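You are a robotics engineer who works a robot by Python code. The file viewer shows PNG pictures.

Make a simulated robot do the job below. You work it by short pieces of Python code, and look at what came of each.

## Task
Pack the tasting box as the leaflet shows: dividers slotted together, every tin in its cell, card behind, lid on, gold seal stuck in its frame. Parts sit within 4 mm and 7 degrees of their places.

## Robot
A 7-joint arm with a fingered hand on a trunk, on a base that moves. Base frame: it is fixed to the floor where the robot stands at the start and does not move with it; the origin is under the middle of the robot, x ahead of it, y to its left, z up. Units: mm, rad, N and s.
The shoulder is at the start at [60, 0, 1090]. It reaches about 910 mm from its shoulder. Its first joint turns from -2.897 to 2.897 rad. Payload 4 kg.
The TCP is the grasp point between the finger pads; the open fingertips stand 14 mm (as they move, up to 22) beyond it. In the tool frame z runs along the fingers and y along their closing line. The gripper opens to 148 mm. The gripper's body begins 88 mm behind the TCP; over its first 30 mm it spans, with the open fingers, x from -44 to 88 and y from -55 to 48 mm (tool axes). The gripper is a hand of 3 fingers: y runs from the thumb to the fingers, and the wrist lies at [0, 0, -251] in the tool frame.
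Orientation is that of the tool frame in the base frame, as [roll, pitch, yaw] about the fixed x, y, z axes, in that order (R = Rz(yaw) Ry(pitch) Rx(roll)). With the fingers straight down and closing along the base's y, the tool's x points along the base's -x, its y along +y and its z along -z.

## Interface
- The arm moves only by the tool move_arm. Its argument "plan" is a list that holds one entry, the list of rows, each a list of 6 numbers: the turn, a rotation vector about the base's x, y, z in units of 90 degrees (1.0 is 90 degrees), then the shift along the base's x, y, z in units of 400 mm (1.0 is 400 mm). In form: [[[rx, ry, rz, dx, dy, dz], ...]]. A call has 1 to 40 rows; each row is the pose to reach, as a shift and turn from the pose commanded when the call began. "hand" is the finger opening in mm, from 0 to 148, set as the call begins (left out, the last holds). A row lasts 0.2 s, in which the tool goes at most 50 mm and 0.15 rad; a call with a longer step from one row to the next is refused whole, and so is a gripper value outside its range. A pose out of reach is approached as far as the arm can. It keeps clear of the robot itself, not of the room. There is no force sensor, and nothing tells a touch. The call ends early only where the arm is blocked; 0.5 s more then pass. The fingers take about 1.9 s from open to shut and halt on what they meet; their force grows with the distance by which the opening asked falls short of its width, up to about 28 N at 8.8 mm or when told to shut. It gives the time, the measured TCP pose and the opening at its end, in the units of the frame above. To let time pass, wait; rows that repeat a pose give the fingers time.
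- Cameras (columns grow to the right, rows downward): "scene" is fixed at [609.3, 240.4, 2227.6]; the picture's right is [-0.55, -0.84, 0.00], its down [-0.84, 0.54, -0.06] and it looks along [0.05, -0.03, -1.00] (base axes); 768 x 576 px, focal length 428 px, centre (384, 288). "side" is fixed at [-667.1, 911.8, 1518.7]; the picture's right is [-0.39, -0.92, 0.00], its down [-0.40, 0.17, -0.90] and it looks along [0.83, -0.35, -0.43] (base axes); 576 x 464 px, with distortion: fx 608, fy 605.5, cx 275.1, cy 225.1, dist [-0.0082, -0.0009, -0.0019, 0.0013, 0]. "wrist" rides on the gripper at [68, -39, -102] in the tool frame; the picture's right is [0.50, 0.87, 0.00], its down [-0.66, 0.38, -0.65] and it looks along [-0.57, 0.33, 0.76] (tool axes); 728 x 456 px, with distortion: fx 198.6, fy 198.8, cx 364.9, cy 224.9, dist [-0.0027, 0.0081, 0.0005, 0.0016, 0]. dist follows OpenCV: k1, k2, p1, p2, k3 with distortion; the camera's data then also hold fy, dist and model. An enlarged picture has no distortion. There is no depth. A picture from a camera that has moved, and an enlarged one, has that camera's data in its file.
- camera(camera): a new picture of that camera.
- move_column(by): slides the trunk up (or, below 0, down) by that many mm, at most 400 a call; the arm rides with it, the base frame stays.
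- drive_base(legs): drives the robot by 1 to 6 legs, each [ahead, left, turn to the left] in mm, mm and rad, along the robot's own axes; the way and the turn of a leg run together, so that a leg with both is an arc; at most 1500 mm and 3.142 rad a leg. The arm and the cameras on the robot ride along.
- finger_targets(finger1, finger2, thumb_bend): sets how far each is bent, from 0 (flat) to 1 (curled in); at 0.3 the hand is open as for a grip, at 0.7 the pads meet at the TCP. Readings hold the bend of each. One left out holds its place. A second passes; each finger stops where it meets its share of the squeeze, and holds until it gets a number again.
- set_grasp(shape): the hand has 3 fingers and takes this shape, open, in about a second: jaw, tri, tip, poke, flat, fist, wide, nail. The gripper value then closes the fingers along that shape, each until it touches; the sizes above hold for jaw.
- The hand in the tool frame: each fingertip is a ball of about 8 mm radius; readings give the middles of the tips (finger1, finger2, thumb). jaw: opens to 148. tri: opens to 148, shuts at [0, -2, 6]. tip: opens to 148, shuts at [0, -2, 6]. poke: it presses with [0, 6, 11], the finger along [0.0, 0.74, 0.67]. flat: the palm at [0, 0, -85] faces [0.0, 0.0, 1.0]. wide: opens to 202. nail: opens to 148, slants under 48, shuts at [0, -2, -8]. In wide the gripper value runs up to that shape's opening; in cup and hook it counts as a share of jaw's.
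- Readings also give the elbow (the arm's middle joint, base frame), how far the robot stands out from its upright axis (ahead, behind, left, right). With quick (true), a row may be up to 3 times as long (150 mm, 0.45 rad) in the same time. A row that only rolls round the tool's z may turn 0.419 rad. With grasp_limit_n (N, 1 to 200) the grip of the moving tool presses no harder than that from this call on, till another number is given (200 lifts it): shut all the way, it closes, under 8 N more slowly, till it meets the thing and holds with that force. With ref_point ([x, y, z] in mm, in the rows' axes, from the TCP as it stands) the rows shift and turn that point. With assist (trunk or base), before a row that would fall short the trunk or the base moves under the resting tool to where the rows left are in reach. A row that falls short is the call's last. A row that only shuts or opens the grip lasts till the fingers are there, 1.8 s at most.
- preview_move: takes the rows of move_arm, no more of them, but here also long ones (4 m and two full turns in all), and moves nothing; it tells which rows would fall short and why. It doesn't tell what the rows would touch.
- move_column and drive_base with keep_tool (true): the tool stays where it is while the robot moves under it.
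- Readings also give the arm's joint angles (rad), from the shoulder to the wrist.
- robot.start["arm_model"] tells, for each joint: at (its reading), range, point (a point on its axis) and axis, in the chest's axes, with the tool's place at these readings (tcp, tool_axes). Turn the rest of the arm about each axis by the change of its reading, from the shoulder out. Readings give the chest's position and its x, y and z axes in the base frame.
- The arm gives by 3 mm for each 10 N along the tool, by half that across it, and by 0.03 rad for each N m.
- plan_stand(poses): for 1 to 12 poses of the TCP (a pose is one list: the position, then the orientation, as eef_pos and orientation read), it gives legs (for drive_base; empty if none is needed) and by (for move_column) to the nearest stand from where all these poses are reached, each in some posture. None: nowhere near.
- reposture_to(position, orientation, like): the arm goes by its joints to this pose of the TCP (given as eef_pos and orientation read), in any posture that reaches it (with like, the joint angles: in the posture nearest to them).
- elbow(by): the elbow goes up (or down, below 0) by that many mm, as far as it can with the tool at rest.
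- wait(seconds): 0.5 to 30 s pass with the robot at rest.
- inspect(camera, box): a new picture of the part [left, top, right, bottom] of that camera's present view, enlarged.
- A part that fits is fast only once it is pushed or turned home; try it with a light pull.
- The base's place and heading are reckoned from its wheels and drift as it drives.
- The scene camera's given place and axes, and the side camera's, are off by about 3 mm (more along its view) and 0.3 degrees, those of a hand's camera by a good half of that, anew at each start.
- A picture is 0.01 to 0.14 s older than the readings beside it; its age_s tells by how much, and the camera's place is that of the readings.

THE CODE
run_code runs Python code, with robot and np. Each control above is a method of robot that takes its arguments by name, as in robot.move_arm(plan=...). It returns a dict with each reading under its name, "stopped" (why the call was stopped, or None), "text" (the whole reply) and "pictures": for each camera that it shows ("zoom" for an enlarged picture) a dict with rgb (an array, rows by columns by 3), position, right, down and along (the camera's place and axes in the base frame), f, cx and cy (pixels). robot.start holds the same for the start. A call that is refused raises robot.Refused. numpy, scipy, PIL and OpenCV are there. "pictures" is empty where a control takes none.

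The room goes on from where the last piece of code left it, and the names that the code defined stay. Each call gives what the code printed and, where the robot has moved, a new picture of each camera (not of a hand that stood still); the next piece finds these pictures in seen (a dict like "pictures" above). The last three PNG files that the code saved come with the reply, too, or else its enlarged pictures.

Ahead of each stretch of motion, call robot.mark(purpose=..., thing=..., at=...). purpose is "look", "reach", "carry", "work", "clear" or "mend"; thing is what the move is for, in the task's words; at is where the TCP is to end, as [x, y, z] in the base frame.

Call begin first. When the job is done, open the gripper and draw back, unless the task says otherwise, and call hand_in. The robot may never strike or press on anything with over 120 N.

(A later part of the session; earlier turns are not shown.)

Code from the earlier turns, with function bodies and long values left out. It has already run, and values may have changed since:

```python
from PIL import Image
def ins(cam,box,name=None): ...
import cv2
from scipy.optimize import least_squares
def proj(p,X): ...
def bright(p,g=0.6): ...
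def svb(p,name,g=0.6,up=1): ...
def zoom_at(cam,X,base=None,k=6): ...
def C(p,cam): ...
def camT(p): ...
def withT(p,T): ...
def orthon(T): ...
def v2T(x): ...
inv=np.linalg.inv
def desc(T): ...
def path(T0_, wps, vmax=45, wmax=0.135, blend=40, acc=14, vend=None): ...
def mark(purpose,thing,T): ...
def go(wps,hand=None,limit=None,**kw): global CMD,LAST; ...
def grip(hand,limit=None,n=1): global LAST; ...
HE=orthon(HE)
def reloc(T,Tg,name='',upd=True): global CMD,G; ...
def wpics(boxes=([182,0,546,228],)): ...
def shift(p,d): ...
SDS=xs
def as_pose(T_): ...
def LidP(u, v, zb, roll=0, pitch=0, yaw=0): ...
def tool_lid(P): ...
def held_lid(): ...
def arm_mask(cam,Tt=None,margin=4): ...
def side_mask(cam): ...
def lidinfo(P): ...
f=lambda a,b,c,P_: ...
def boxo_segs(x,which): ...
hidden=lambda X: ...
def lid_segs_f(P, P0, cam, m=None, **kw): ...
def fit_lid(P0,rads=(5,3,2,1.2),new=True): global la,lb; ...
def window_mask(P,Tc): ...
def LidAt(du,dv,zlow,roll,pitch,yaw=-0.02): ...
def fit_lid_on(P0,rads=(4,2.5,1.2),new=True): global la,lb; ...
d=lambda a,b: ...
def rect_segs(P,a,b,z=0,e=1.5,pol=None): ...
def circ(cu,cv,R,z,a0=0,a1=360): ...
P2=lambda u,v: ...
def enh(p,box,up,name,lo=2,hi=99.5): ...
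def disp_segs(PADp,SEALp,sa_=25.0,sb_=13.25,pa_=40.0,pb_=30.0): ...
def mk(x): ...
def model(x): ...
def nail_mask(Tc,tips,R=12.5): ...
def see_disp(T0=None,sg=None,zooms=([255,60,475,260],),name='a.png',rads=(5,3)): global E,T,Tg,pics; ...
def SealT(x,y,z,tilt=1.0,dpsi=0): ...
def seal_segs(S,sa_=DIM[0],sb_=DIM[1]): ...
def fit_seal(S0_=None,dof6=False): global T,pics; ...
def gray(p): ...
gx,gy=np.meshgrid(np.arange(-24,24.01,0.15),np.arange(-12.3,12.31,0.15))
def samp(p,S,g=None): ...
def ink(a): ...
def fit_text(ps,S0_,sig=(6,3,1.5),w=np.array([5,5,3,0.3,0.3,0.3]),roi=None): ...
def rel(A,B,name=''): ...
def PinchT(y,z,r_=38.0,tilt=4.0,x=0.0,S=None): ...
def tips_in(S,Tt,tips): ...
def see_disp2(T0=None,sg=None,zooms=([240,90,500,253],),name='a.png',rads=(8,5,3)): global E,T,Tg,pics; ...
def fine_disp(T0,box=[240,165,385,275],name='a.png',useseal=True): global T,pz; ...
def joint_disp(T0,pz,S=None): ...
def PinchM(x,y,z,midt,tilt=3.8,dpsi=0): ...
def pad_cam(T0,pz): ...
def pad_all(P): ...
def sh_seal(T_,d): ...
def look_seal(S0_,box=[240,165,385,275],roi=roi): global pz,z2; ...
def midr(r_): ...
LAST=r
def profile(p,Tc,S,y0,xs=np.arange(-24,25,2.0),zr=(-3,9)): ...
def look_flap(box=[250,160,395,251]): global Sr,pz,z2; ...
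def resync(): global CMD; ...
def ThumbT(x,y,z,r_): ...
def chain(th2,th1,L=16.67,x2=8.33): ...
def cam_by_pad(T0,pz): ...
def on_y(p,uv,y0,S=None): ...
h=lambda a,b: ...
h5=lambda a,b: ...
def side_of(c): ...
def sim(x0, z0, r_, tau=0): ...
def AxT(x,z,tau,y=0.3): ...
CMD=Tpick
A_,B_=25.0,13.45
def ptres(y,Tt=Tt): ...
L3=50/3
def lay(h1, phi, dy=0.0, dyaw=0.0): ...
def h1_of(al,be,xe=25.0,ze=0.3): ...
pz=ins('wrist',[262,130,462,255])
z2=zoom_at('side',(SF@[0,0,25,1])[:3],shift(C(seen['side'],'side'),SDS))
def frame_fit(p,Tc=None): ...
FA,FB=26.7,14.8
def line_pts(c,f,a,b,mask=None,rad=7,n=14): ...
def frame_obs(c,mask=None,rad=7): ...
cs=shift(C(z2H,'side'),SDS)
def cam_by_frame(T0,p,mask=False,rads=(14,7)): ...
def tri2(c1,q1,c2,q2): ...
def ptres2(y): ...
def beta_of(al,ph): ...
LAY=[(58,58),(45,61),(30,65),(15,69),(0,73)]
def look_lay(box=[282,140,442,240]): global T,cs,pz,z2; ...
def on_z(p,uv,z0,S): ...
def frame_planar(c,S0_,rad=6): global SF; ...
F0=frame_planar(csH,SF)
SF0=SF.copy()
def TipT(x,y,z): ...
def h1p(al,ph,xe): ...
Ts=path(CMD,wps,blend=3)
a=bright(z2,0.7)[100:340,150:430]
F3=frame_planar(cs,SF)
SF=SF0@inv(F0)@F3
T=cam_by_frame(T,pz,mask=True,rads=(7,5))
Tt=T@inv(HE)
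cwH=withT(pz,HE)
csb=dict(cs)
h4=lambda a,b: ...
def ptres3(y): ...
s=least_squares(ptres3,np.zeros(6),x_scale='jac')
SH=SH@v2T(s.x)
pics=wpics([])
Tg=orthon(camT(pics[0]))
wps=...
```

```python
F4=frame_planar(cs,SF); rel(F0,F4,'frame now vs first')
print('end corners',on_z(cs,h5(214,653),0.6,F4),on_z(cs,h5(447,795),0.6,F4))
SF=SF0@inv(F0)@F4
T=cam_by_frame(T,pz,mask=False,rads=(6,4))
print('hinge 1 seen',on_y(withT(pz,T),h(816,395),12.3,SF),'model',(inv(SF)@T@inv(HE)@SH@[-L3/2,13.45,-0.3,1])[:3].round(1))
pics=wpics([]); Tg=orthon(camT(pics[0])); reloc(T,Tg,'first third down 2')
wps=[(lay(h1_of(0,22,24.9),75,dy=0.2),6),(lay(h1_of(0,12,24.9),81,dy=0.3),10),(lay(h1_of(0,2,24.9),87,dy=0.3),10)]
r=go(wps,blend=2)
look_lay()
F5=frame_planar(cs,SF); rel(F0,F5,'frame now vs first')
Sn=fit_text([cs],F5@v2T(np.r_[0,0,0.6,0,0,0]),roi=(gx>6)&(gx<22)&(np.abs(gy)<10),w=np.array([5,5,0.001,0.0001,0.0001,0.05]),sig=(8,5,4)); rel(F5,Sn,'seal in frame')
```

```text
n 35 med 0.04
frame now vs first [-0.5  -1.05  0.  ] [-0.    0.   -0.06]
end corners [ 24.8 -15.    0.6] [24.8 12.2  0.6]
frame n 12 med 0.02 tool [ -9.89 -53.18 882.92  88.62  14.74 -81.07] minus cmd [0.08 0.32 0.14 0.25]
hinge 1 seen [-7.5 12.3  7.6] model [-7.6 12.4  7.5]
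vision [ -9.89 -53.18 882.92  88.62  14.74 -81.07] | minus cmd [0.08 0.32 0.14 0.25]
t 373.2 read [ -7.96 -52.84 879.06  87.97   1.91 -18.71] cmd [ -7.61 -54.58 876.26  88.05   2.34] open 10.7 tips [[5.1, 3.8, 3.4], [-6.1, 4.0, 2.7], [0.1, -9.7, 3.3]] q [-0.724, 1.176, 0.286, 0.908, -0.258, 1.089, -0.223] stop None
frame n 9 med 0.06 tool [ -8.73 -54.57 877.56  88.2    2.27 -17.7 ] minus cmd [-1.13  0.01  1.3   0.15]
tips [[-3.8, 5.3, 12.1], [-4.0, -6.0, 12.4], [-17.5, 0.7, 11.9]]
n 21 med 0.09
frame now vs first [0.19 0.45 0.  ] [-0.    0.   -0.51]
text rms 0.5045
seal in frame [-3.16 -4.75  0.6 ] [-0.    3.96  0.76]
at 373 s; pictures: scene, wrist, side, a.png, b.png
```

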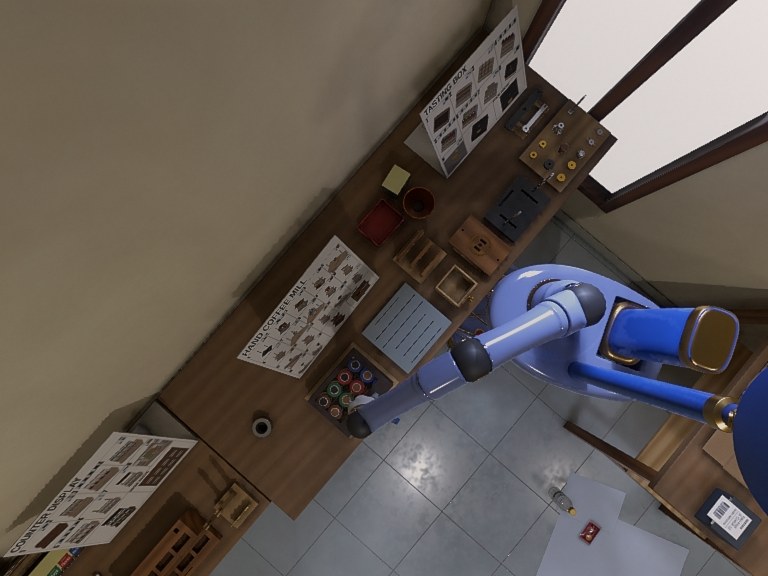

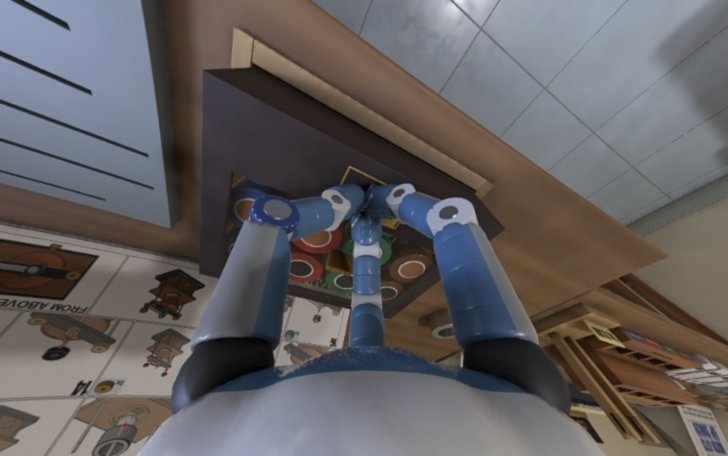

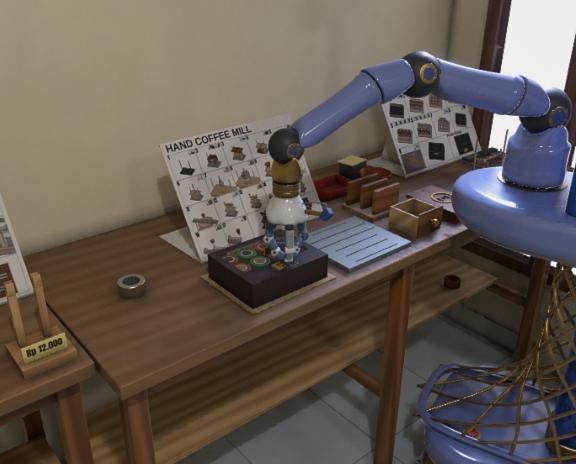

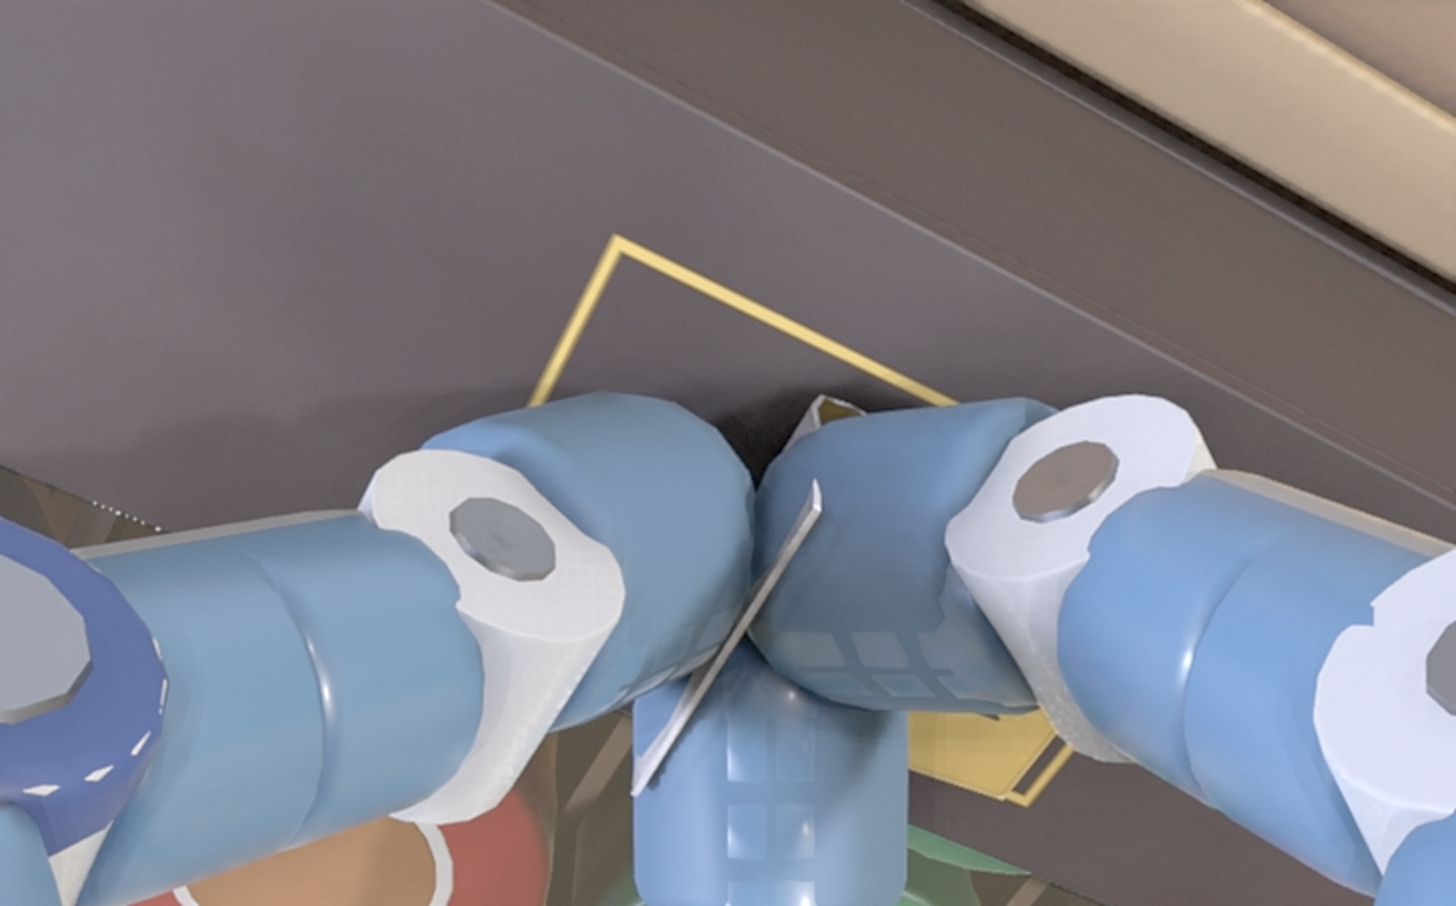

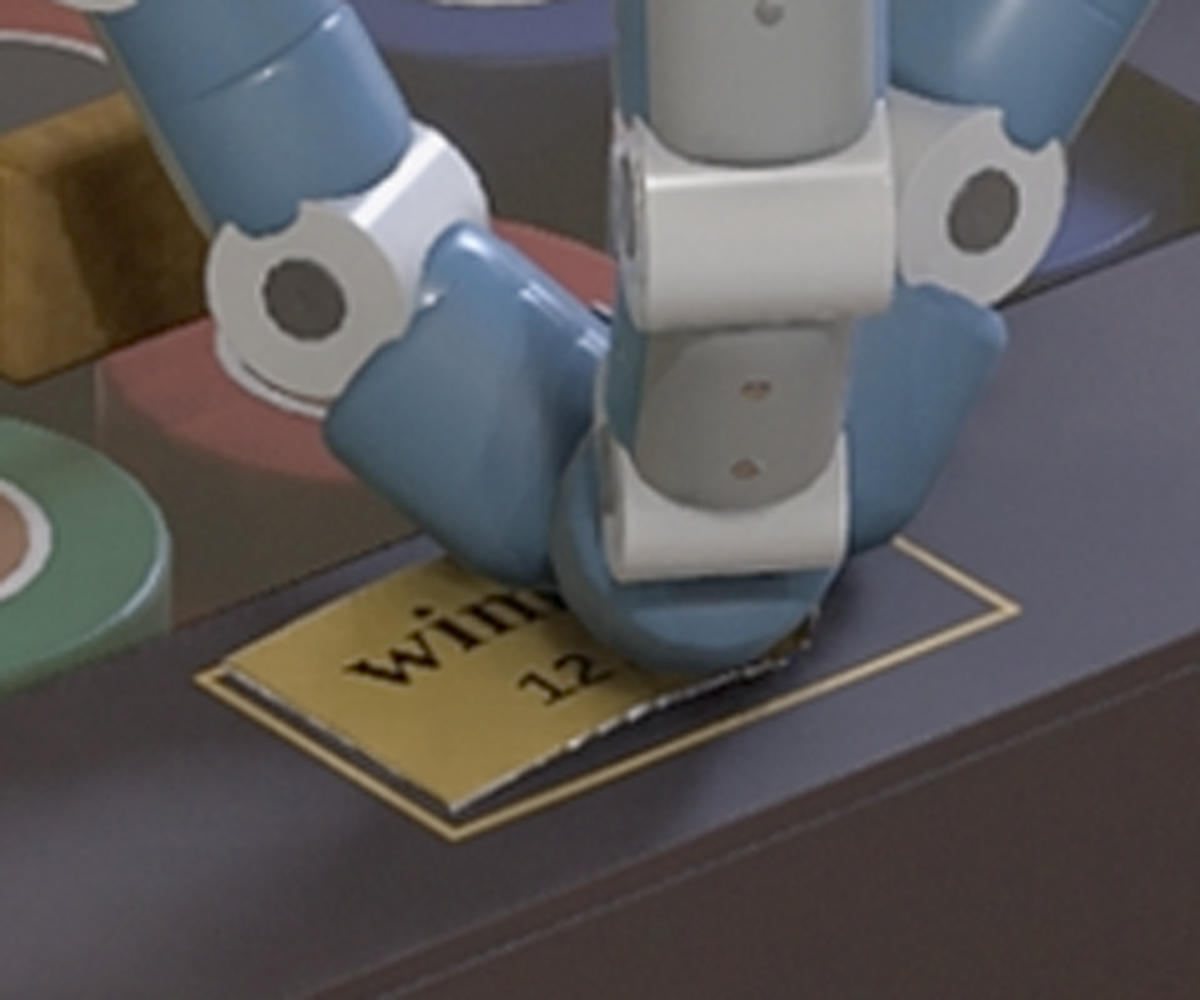

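```python
SF=SF0@inv(F0)@F5
print('end corners',on_z(cs,h5(222,665),0.6,F5),on_z(cs,h5(451,808),0.6,F5),'front edge',[on_y(cs,h5(*q),12.1,F5).tolist() for q in ((451,808),(575,745),(660,700),(750,672),(810,640))])
mark('clear','gold seal',CMD)
r=grip(44,n=3)
look_lay([262,130,462,255])
```

```text
end corners [ 24.9 -14.6   0.6] [25.  12.5  0.6] front edge [[24.6, 12.1, 0.3], [13.0, 12.1, 1.4], [5.0, 12.1, 2.4], [-3.5, 12.1, 1.7], [-9.3, 12.1, 2.4]]
t 376.1 read [ -7.66 -52.78 879.36  87.97   1.91 -18.71] cmd [ -7.61 -54.58 876.26  88.05   2.34] open 41.0 tips [[25.7, 15.3, 6.6], [-24.9, 15.1, 6.3], [0.1, -29.0, 6.1]] q [-0.724, 1.175, 0.286, 0.908, -0.26, 1.089, -0.223] stop None
frame n 19 med 0.02 tool [-10.33 -57.01 882.52  87.93   2.35 -19.63] minus cmd [-2.72 -2.43  6.26 -0.12]
tips [[6.0, 26.5, 14.8], [4.4, -24.0, 13.2], [-39.0, 2.2, 13.9]]
at 376 s; pictures: scene, wrist, side, a.png, b.png
```

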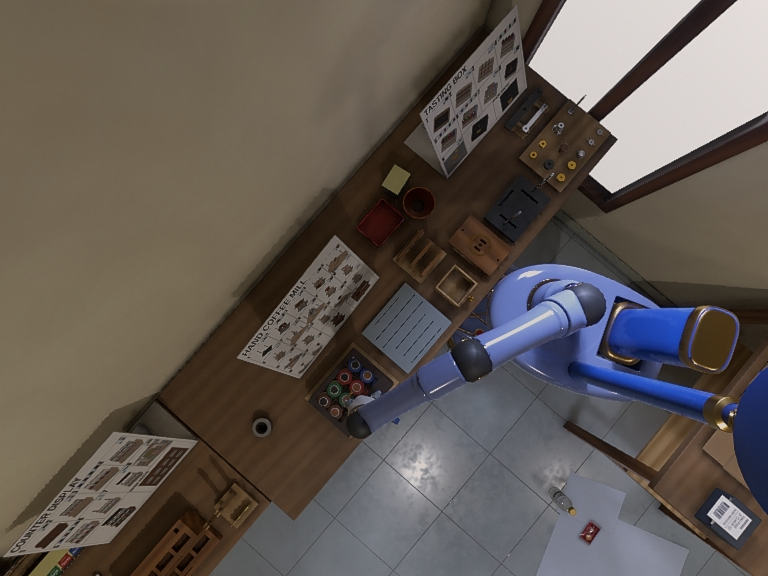

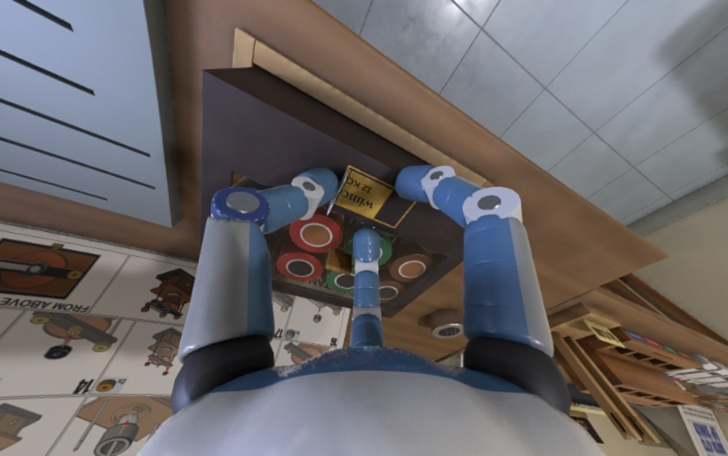

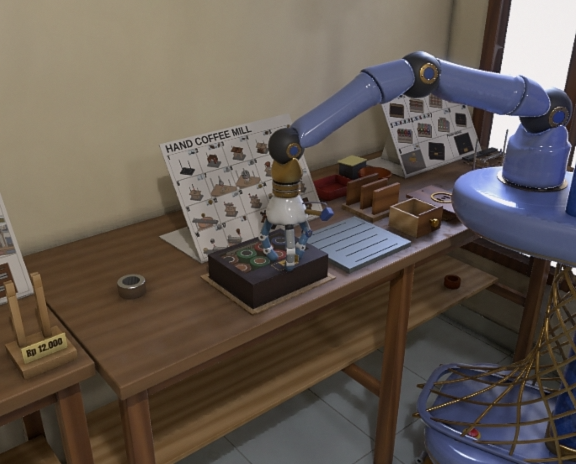

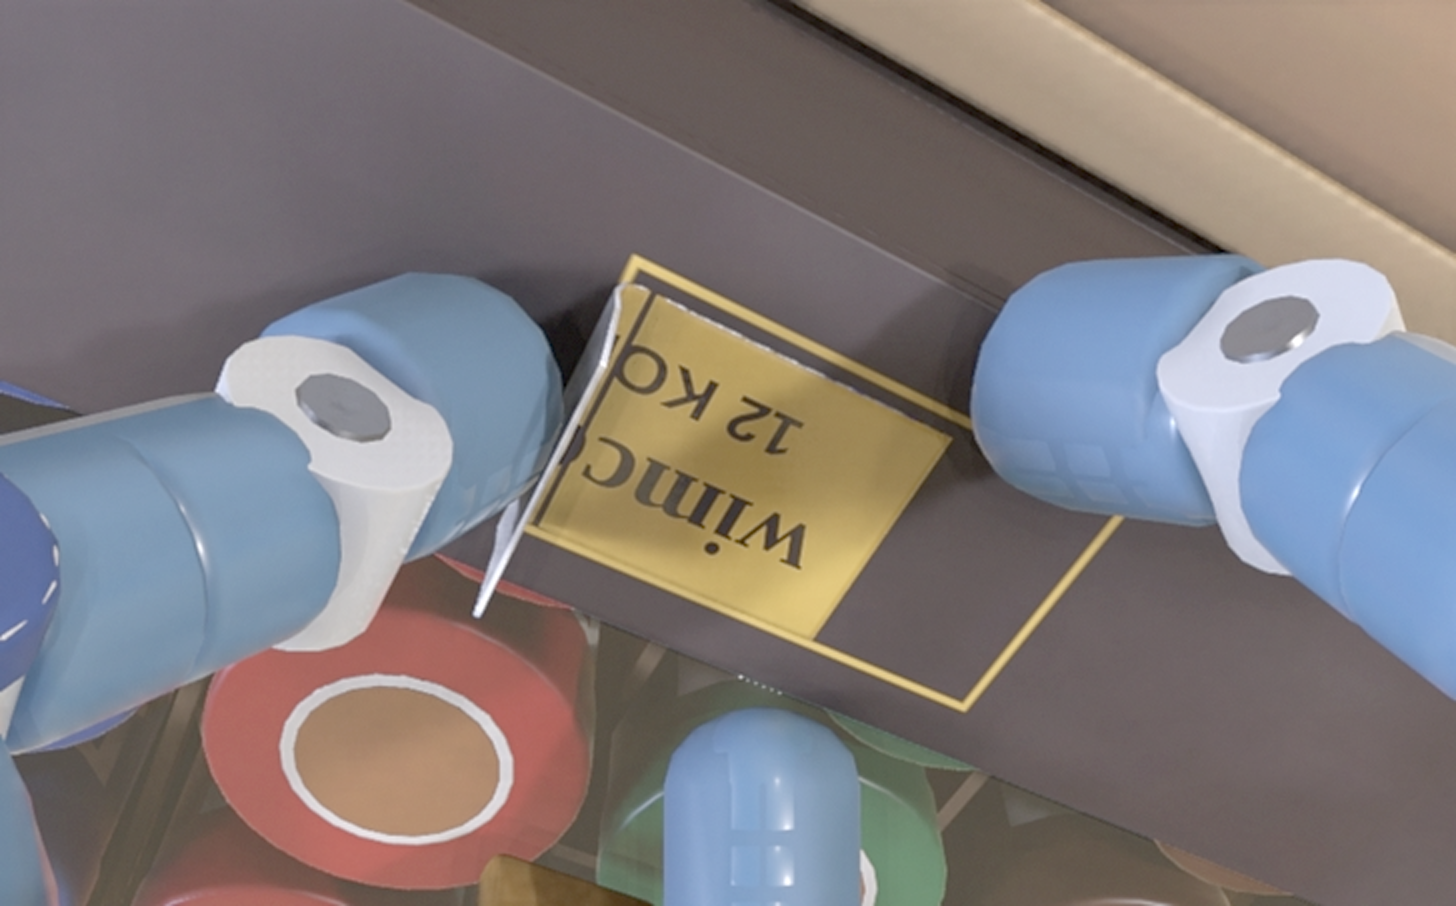

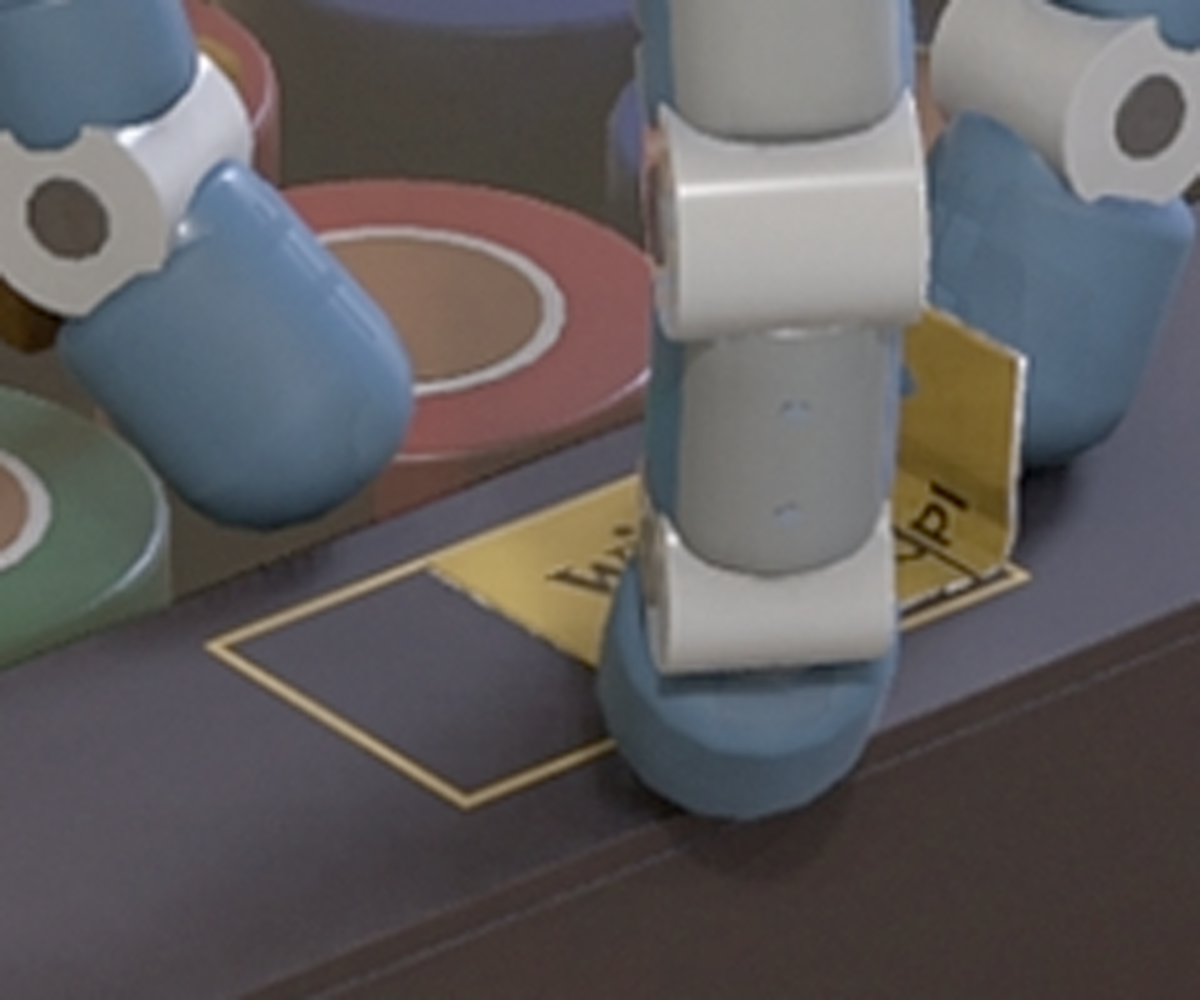

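```python
z2=zoom_at('side',(SF0@[0,0,10,1])[:3],shift(C(seen['side'],'side'),SDS)); cs=shift(C(z2,'side'),SDS)
F6=frame_planar(cs,SF0@v2T(np.r_[-1,0,0,0,0,0]),rad=5); rel(F0,F6,'frame now vs first')
SF=SF0@inv(F0)@F6
Tc=CMD@HE; Tc=Tc.copy(); Tc[2,3]+=1.0
def cam_pts(T0,p,pts):
    s=least_squares(lambda x:np.r_[np.concatenate([proj(withT(p,T0@v2T(x)),(SF@[a,b,0,1])[:3])-h(*q) for (a,b),q in pts]),0.3*x[:3]/3,0.5*x[3:]/0.004],np.zeros(6),x_scale='jac'); T_=T0@v2T(s.x); print(s.fun.round(1),desc(T_@inv(HE))); return T_
T=cam_pts(Tc,pz,[((-FA,FB),(636,262)),((FA,-FB),(964,705))]); Tt=T@inv(HE); print(desc(CMD)); print('tips',tips_in(SF,Tt,LAST['fingertips']))
c=withT(pz,T)
print('end corners',on_z(c,h(951,438),0.5,SF),on_z(c,h(814,640),0.5,SF))
Sn=fit_text([c],SF@v2T(np.r_[-19,-1.4,0.5,0,0,0]),roi=(gx>-2)&(gx<22)&(np.abs(gy)<10),w=np.array([5,5,1,0.01,0.01,0.05])); rel(SF,Sn,'seal in frame')
print('tab: top front',on_y(c,h(606,365),12.1,SF),'top back',on_y(c,h(477,614),-14.8,SF),'hinge',on_y(c,h(621,288),12.1,SF))
```

```text
n 22 med 0.02
frame now vs first [-0.68  0.64  0.  ] [-0.    0.   -0.25]
[ 0.2 -0.1 -0.2  0.2 -0.1  0.  -0.2 -0.2 -0.3  0.5] [ -8.76 -54.72 878.78  87.78   2.32 -19.7 ]
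[ -7.61 -54.58 876.26  88.05   2.34 -17.54]
tips [[8.7, 24.0, 11.1], [6.6, -26.6, 9.5], [-36.5, -0.0, 10.1]]
end corners [ 7.1 12.8  0.5] [  7.3 -14.    0.5]
text rms 0.0106
seal in frame [-18.83  -0.02   1.89] [ 1.34 -0.34  0.1 ]
tab: top front [-27.5  12.1  15.5] top back [-27.9 -14.8  16.4] hinge [-26.9  12.1   0.2]
at 376 s; pictures: 994_zoom.png
```

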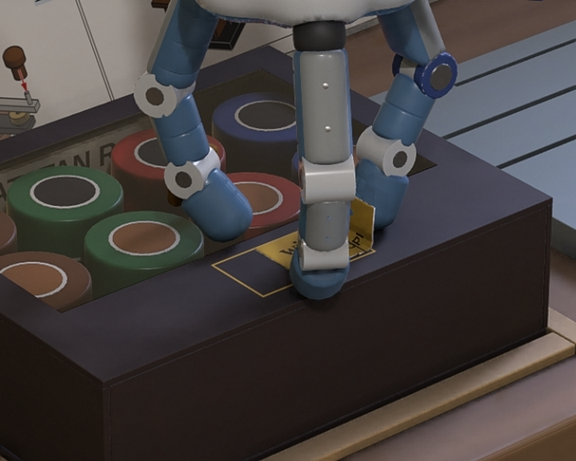

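```python
pics=wpics([]); Tg=orthon(camT(pics[0])); reloc(T,Tg,'on thumb')
def sh_f(T_,d):
    T2=T_.copy(); T2[:3,3]+=SF[:3,:3]@np.array(d,float); return T2
mark('mend','gold seal',sh_f(CMD,[-19,0,0]))
r=go([(sh_f(CMD,[-4.5,0,0]),45)],hand=30,acc=60)
def look2(box=[262,130,462,255]):
    global pz,z2,cs
    pz=ins('wrist',box); svb(pz,'a.png',0.6,2)
    z2=zoom_at('side',(SF0@[0,0,10,1])[:3],shift(C(seen['side'],'side'),SDS)); cs=shift(C(z2,'side'),SDS)
    a=bright(z2,0.7)[130:330,190:430]; Image.fromarray(cv2.resize(a,None,fx=5,fy=5,interpolation=cv2.INTER_CUBIC)).save('b.png')
    print('tips',tips_in(SF,CMD,LAST['fingertips']))
look2()
```

```text
vision [ -8.76 -54.72 878.78  87.78   2.32 -19.7 ] | minus cmd [-1.15 -0.14  2.52 -0.27]
t 376.8 read [-13.01 -53.78 877.1   87.97   1.84 -23.16] cmd [-13.26 -54.74 878.77  87.78   2.32] open 38.4 tips [[19.6, 11.1, 4.8], [-21.4, 12.4, 5.3], [-0.4, -25.3, 4.1]] q [-0.719, 1.157, 0.286, 0.948, -0.26, 1.065, -0.22] stop None
tips [[-0.3, 18.0, 12.6], [-0.4, -23.0, 10.6], [-37.4, -0.7, 12.1]]
at 377 s; pictures: scene, wrist, side, a.png, b.png
```

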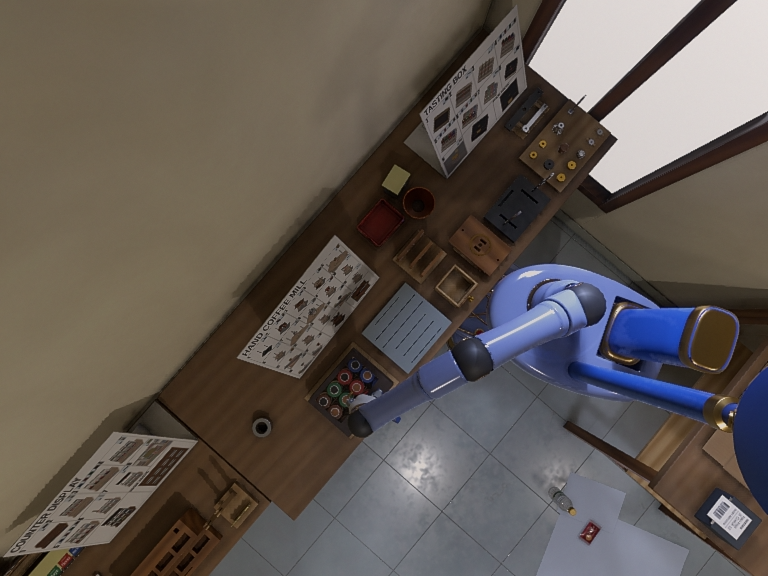

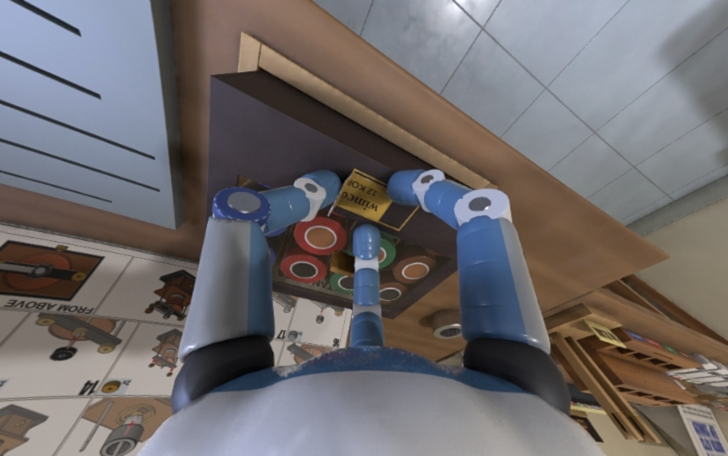

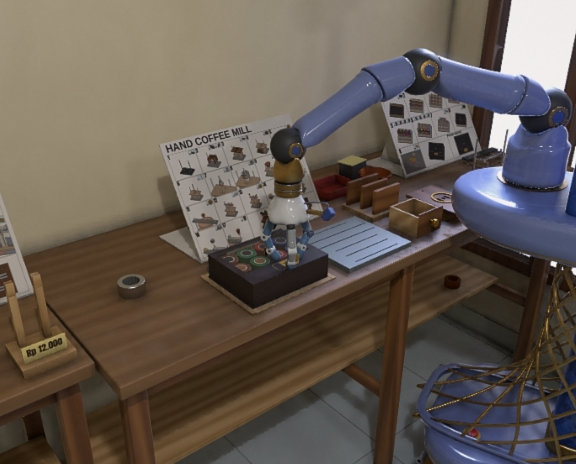

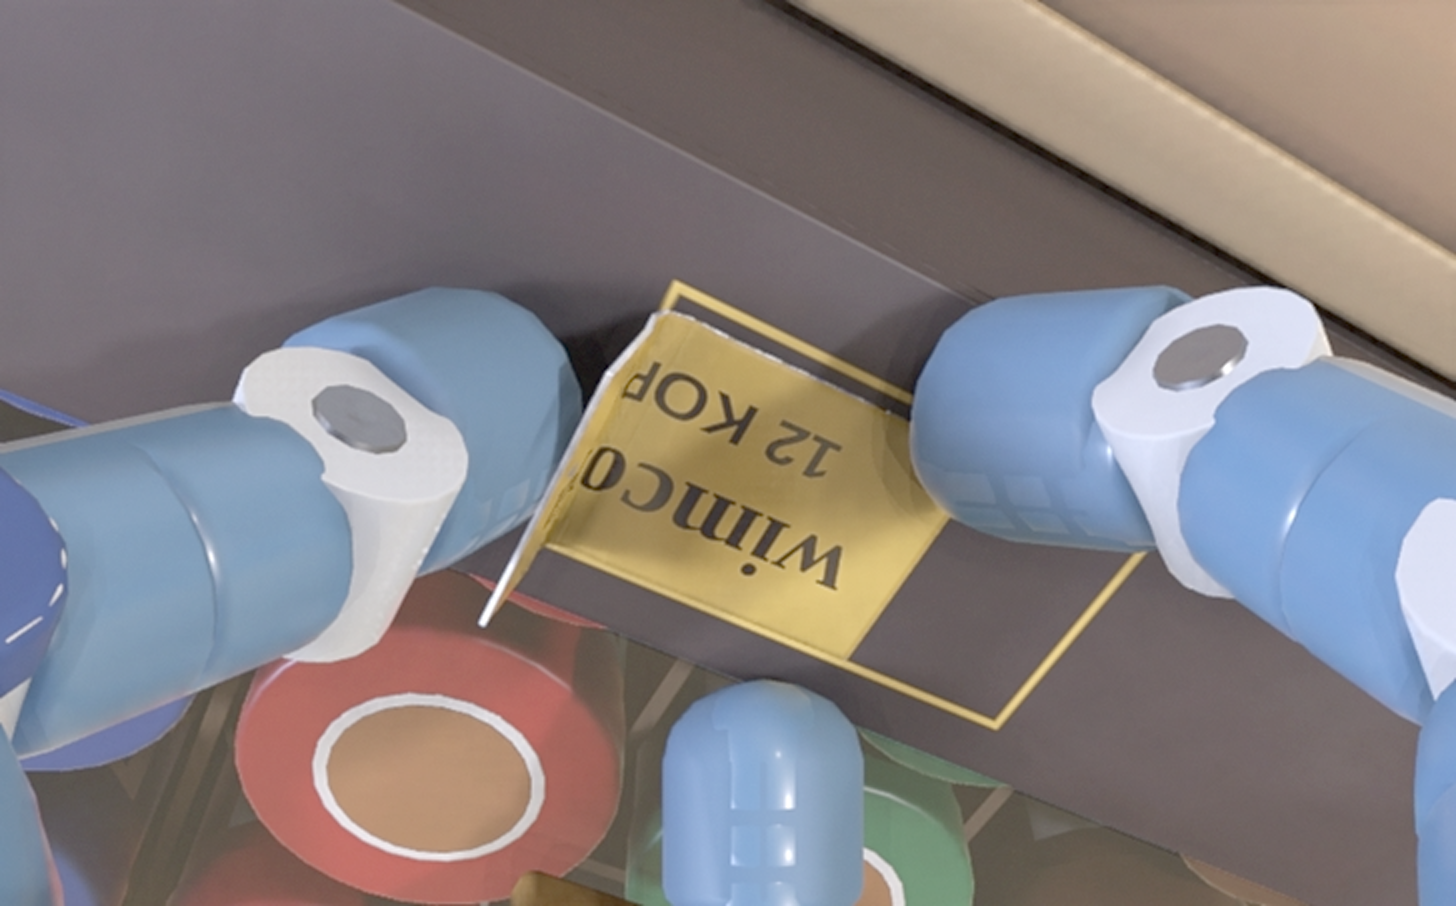

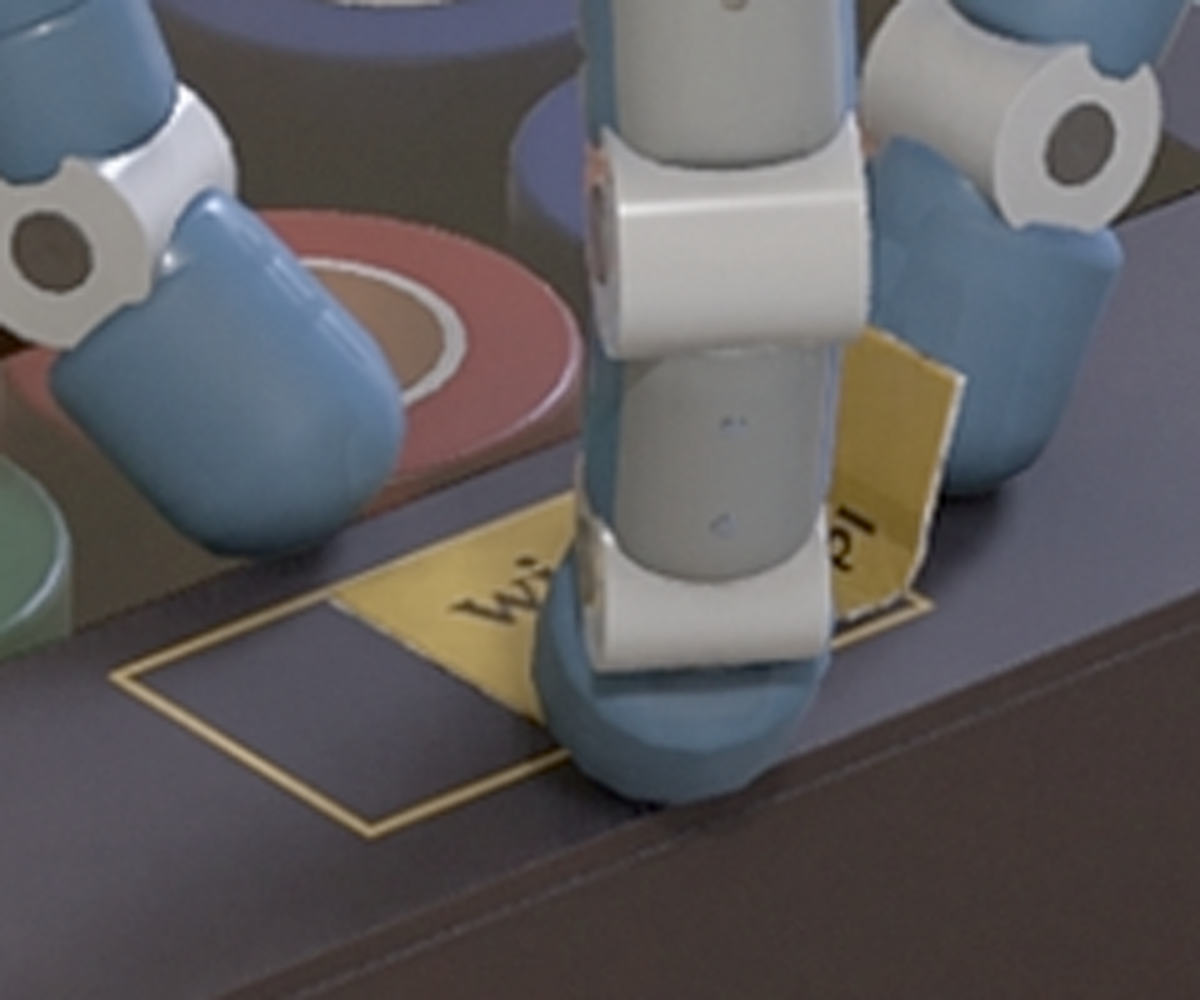

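```python
r=go([(sh_f(CMD,[-3.5,0,0]),45)],hand=21,limit=16,acc=60); print(r['bend'])
look2()
```

```text
t 377.5 read [-15.52 -54.89 878.6   87.96   1.95 -21.94] cmd [-16.76 -54.74 878.77  87.78   2.32] open 24.3 tips [[6.3, 2.7, -1.1], [-7.4, 3.1, -1.2], [-0.8, -10.6, 1.2]] q [-0.712, 1.145, 0.286, 0.972, -0.26, 1.054, -0.22] stop None
[0.73, 0.72, 0.64]
tips [[-12.7, 4.8, 17.9], [-12.8, -8.9, 17.5], [-26.2, -1.8, 15.2]]
at 378 s; pictures: scene, wrist, side, a.png, b.png
```

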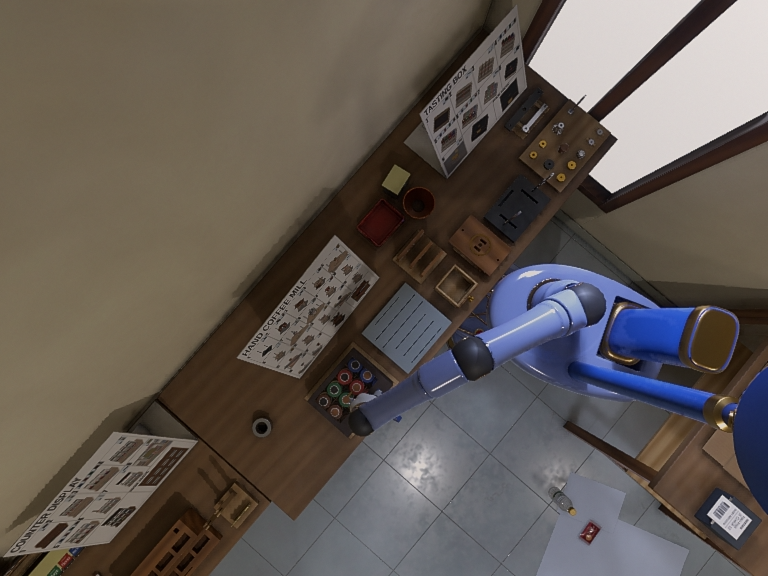

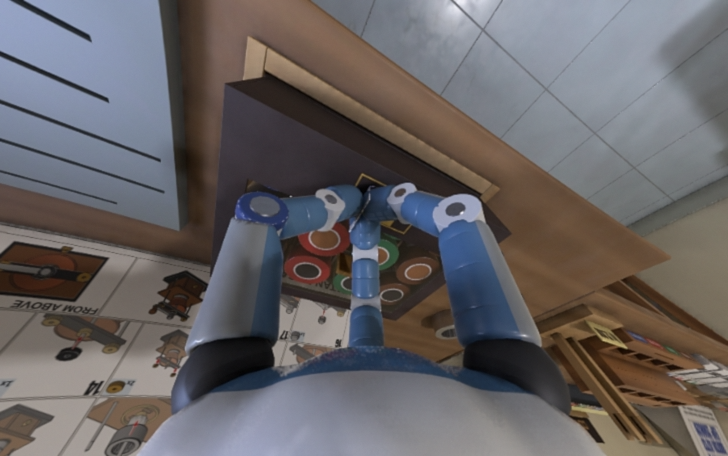

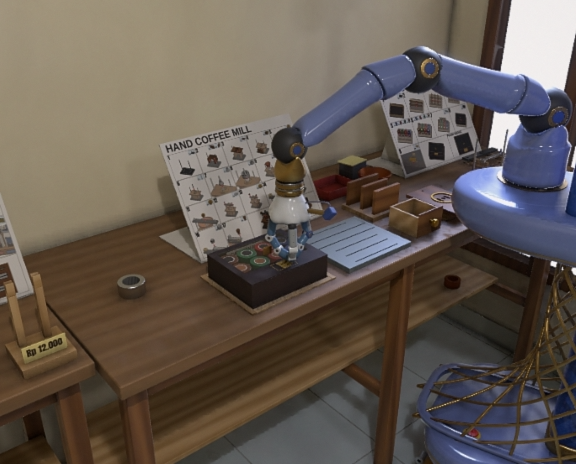

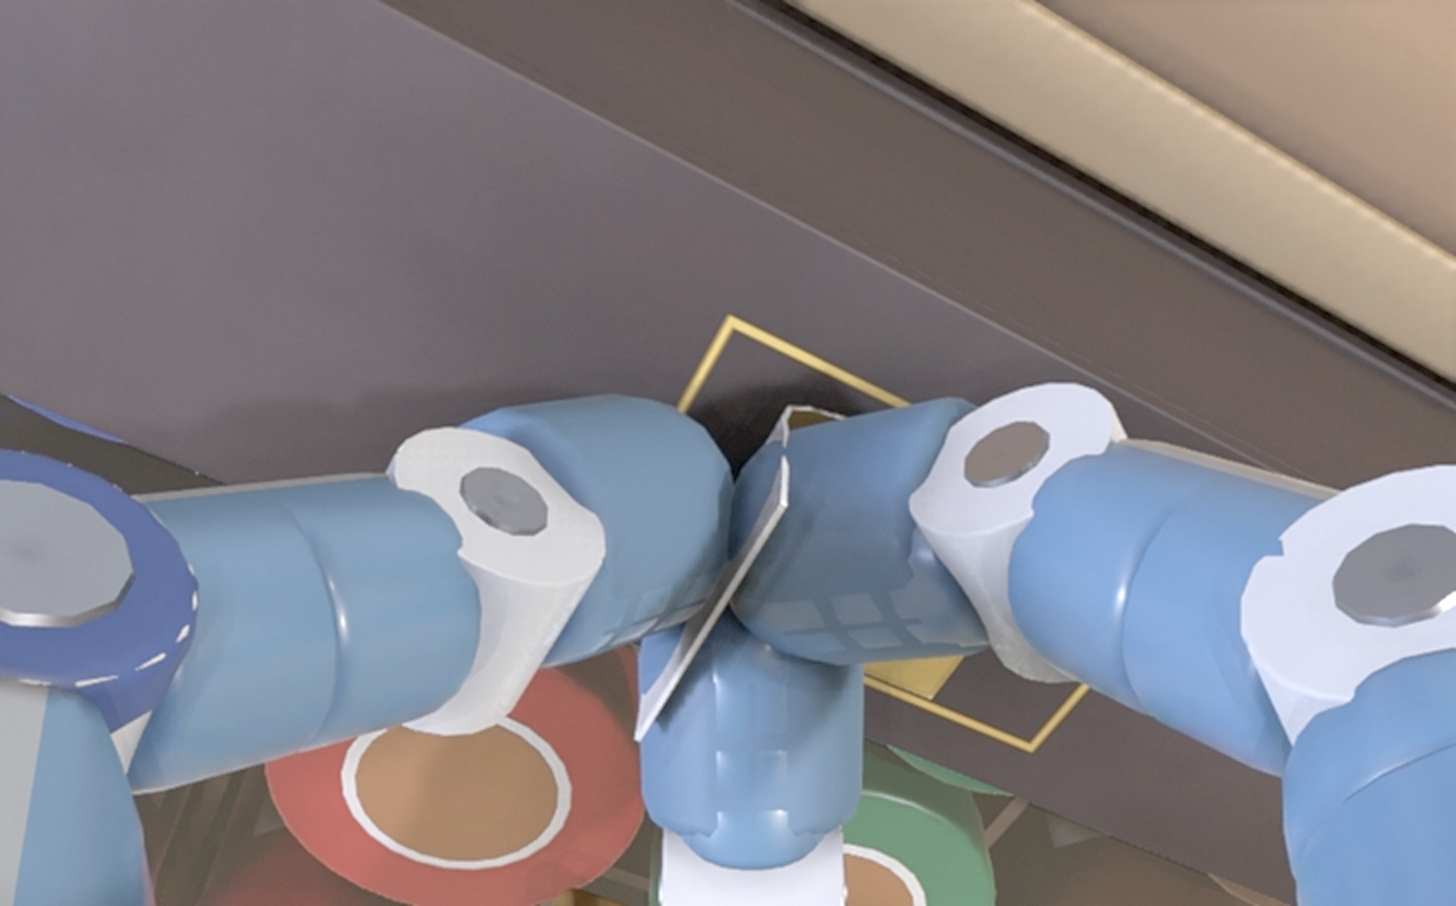

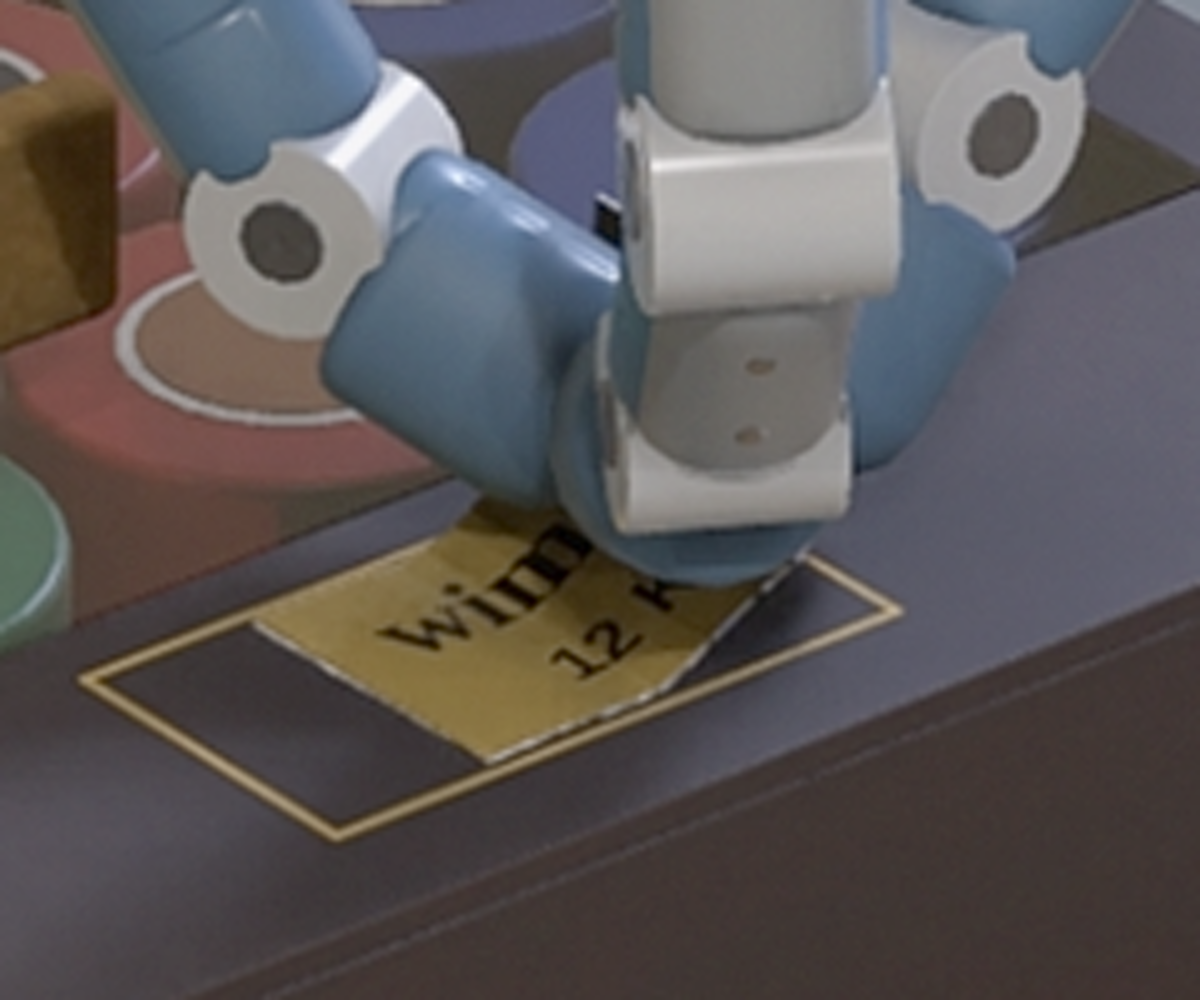

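```python
h5b=lambda a,b:((a+0.5)/5-0.5+190,(b+0.5)/5-0.5+130)
F7=frame_planar(cs,SF0@v2T(np.r_[1.3,0,0,0,0,0]),rad=5); rel(F0,F7,'frame now vs first')
SF=SF0@inv(F0)@F7
e1,e2=on_z(cs,h5b(253,622),0.6,F7),on_z(cs,h5b(490,760),0.6,F7); print('end corners',e1,e2)
print('front edge',[on_y(cs,h5b(*q),e2[1],F7).tolist() for q in ((490,760),(660,690),(735,625),(808,555))])
T=cam_pts(CMD@HE,pz,[((-FA,FB),(732,321)),((FA,-FB),(1030,746))]); Tt=T@inv(HE); c=withT(pz,T)
yf=e2[1]; print('hinge',on_y(c,h(790,409),yf,SF),'top front',on_y(c,h(784,503),yf,SF),'top back',on_y(c,h(639,738),yf-26.9,SF))
print('old model hinge',(inv(SF)@Tt@SH@[-L3/2,13.45,-0.3,1])[:3].round(1),'top',(inv(SF)@Tt@SH@[-25,13.45,-0.3,1])[:3].round(1))
```

```text
n 30 med 0.05
frame now vs first [ 1.22 -0.18  0.  ] [-0.   -0.   -0.42]
end corners [ 12.2 -13.    0.6] [11.6 13.9  0.6]
front edge [[11.6, 13.9, 0.6], [-4.5, 13.9, 0.7], [-11.7, 13.9, 3.7], [-18.7, 13.9, 7.2]]
[-0.1  0.1  0.1 -0.1  0.  -0.   0.   0.1  0.2 -0.3] [-16.52 -54.9  878.12  87.95   2.33 -18.47]
hinge [-20.8  13.9   9.7] top front [-22.2  13.9  25.8] top back [-21.7 -13.   25.4]
old model hinge [-19.1  13.1   2.7] top [-20.   13.1  19.4]
at 378 s; pictures: none, as the robot has not moved
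```

```python
pics=wpics([]); Tg=orthon(camT(pics[0])); reloc(T,Tg,'repinched')
SH=inv(CMD)@sh_f(CMD@SH,[-1.1,0.7,5.8])
print('hinge now',(inv(SF)@CMD@SH@[-L3/2,0,-0.3,1]).round(1))
mark('mend','gold seal',lay(h1_of(0,3),86))
wps=[(lay(h1p(10,84,11.9),84,dy=0.4),8),(lay(h1p(24,77,11.9),77,dy=0.4),14),(lay(h1p(42,68,11.9),68,dy=0.4),16),(lay(h1_of(62,62,14.0,4),62),16),(lay(h1_of(58,58,25.0,8),58),12)]
r=go(wps,hand=0,blend=3)
look_lay([262,130,462,255])
z2=zoom_at('side',(SF0@[0,0,10,1])[:3],shift(C(seen['side'],'side'),SDS)); cs=shift(C(z2,'side'),SDS)
a=bright(z2,0.7)[100:340,150:430]; Image.fromarray(cv2.resize(a,None,fx=4,fy=4,interpolation=cv2.INTER_CUBIC)).save('b.png')
```

```text
vision [-16.52 -54.9  878.12  87.95   2.33 -18.47] | minus cmd [ 0.23 -0.15 -0.65  0.17]
hinge now [-20.1   0.3   8.5   1. ]
t 380.6 read [  6.88 -53.1  905.89  87.87  29.7  -86.92] cmd [  7.01 -54.38 906.32  88.22  29.78] open 14.1 tips [[4.5, 1.7, 1.1], [-5.8, 2.6, 2.2], [0.8, -8.9, 2.7]] q [-0.483, 0.929, 0.44, 1.52, -0.216, 0.302, -0.311] stop None
frame n 48 med 0.01 tool [  8.22 -53.98 904.25  87.93  29.82 -86.31] minus cmd [ 1.21  0.4  -2.07 -0.29]
tips [[9.6, 3.2, 42.1], [10.7, -7.0, 41.1], [1.1, 0.0, 35.3]]
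at 381 s; pictures: scene, wrist, side, a.png, b.png
```

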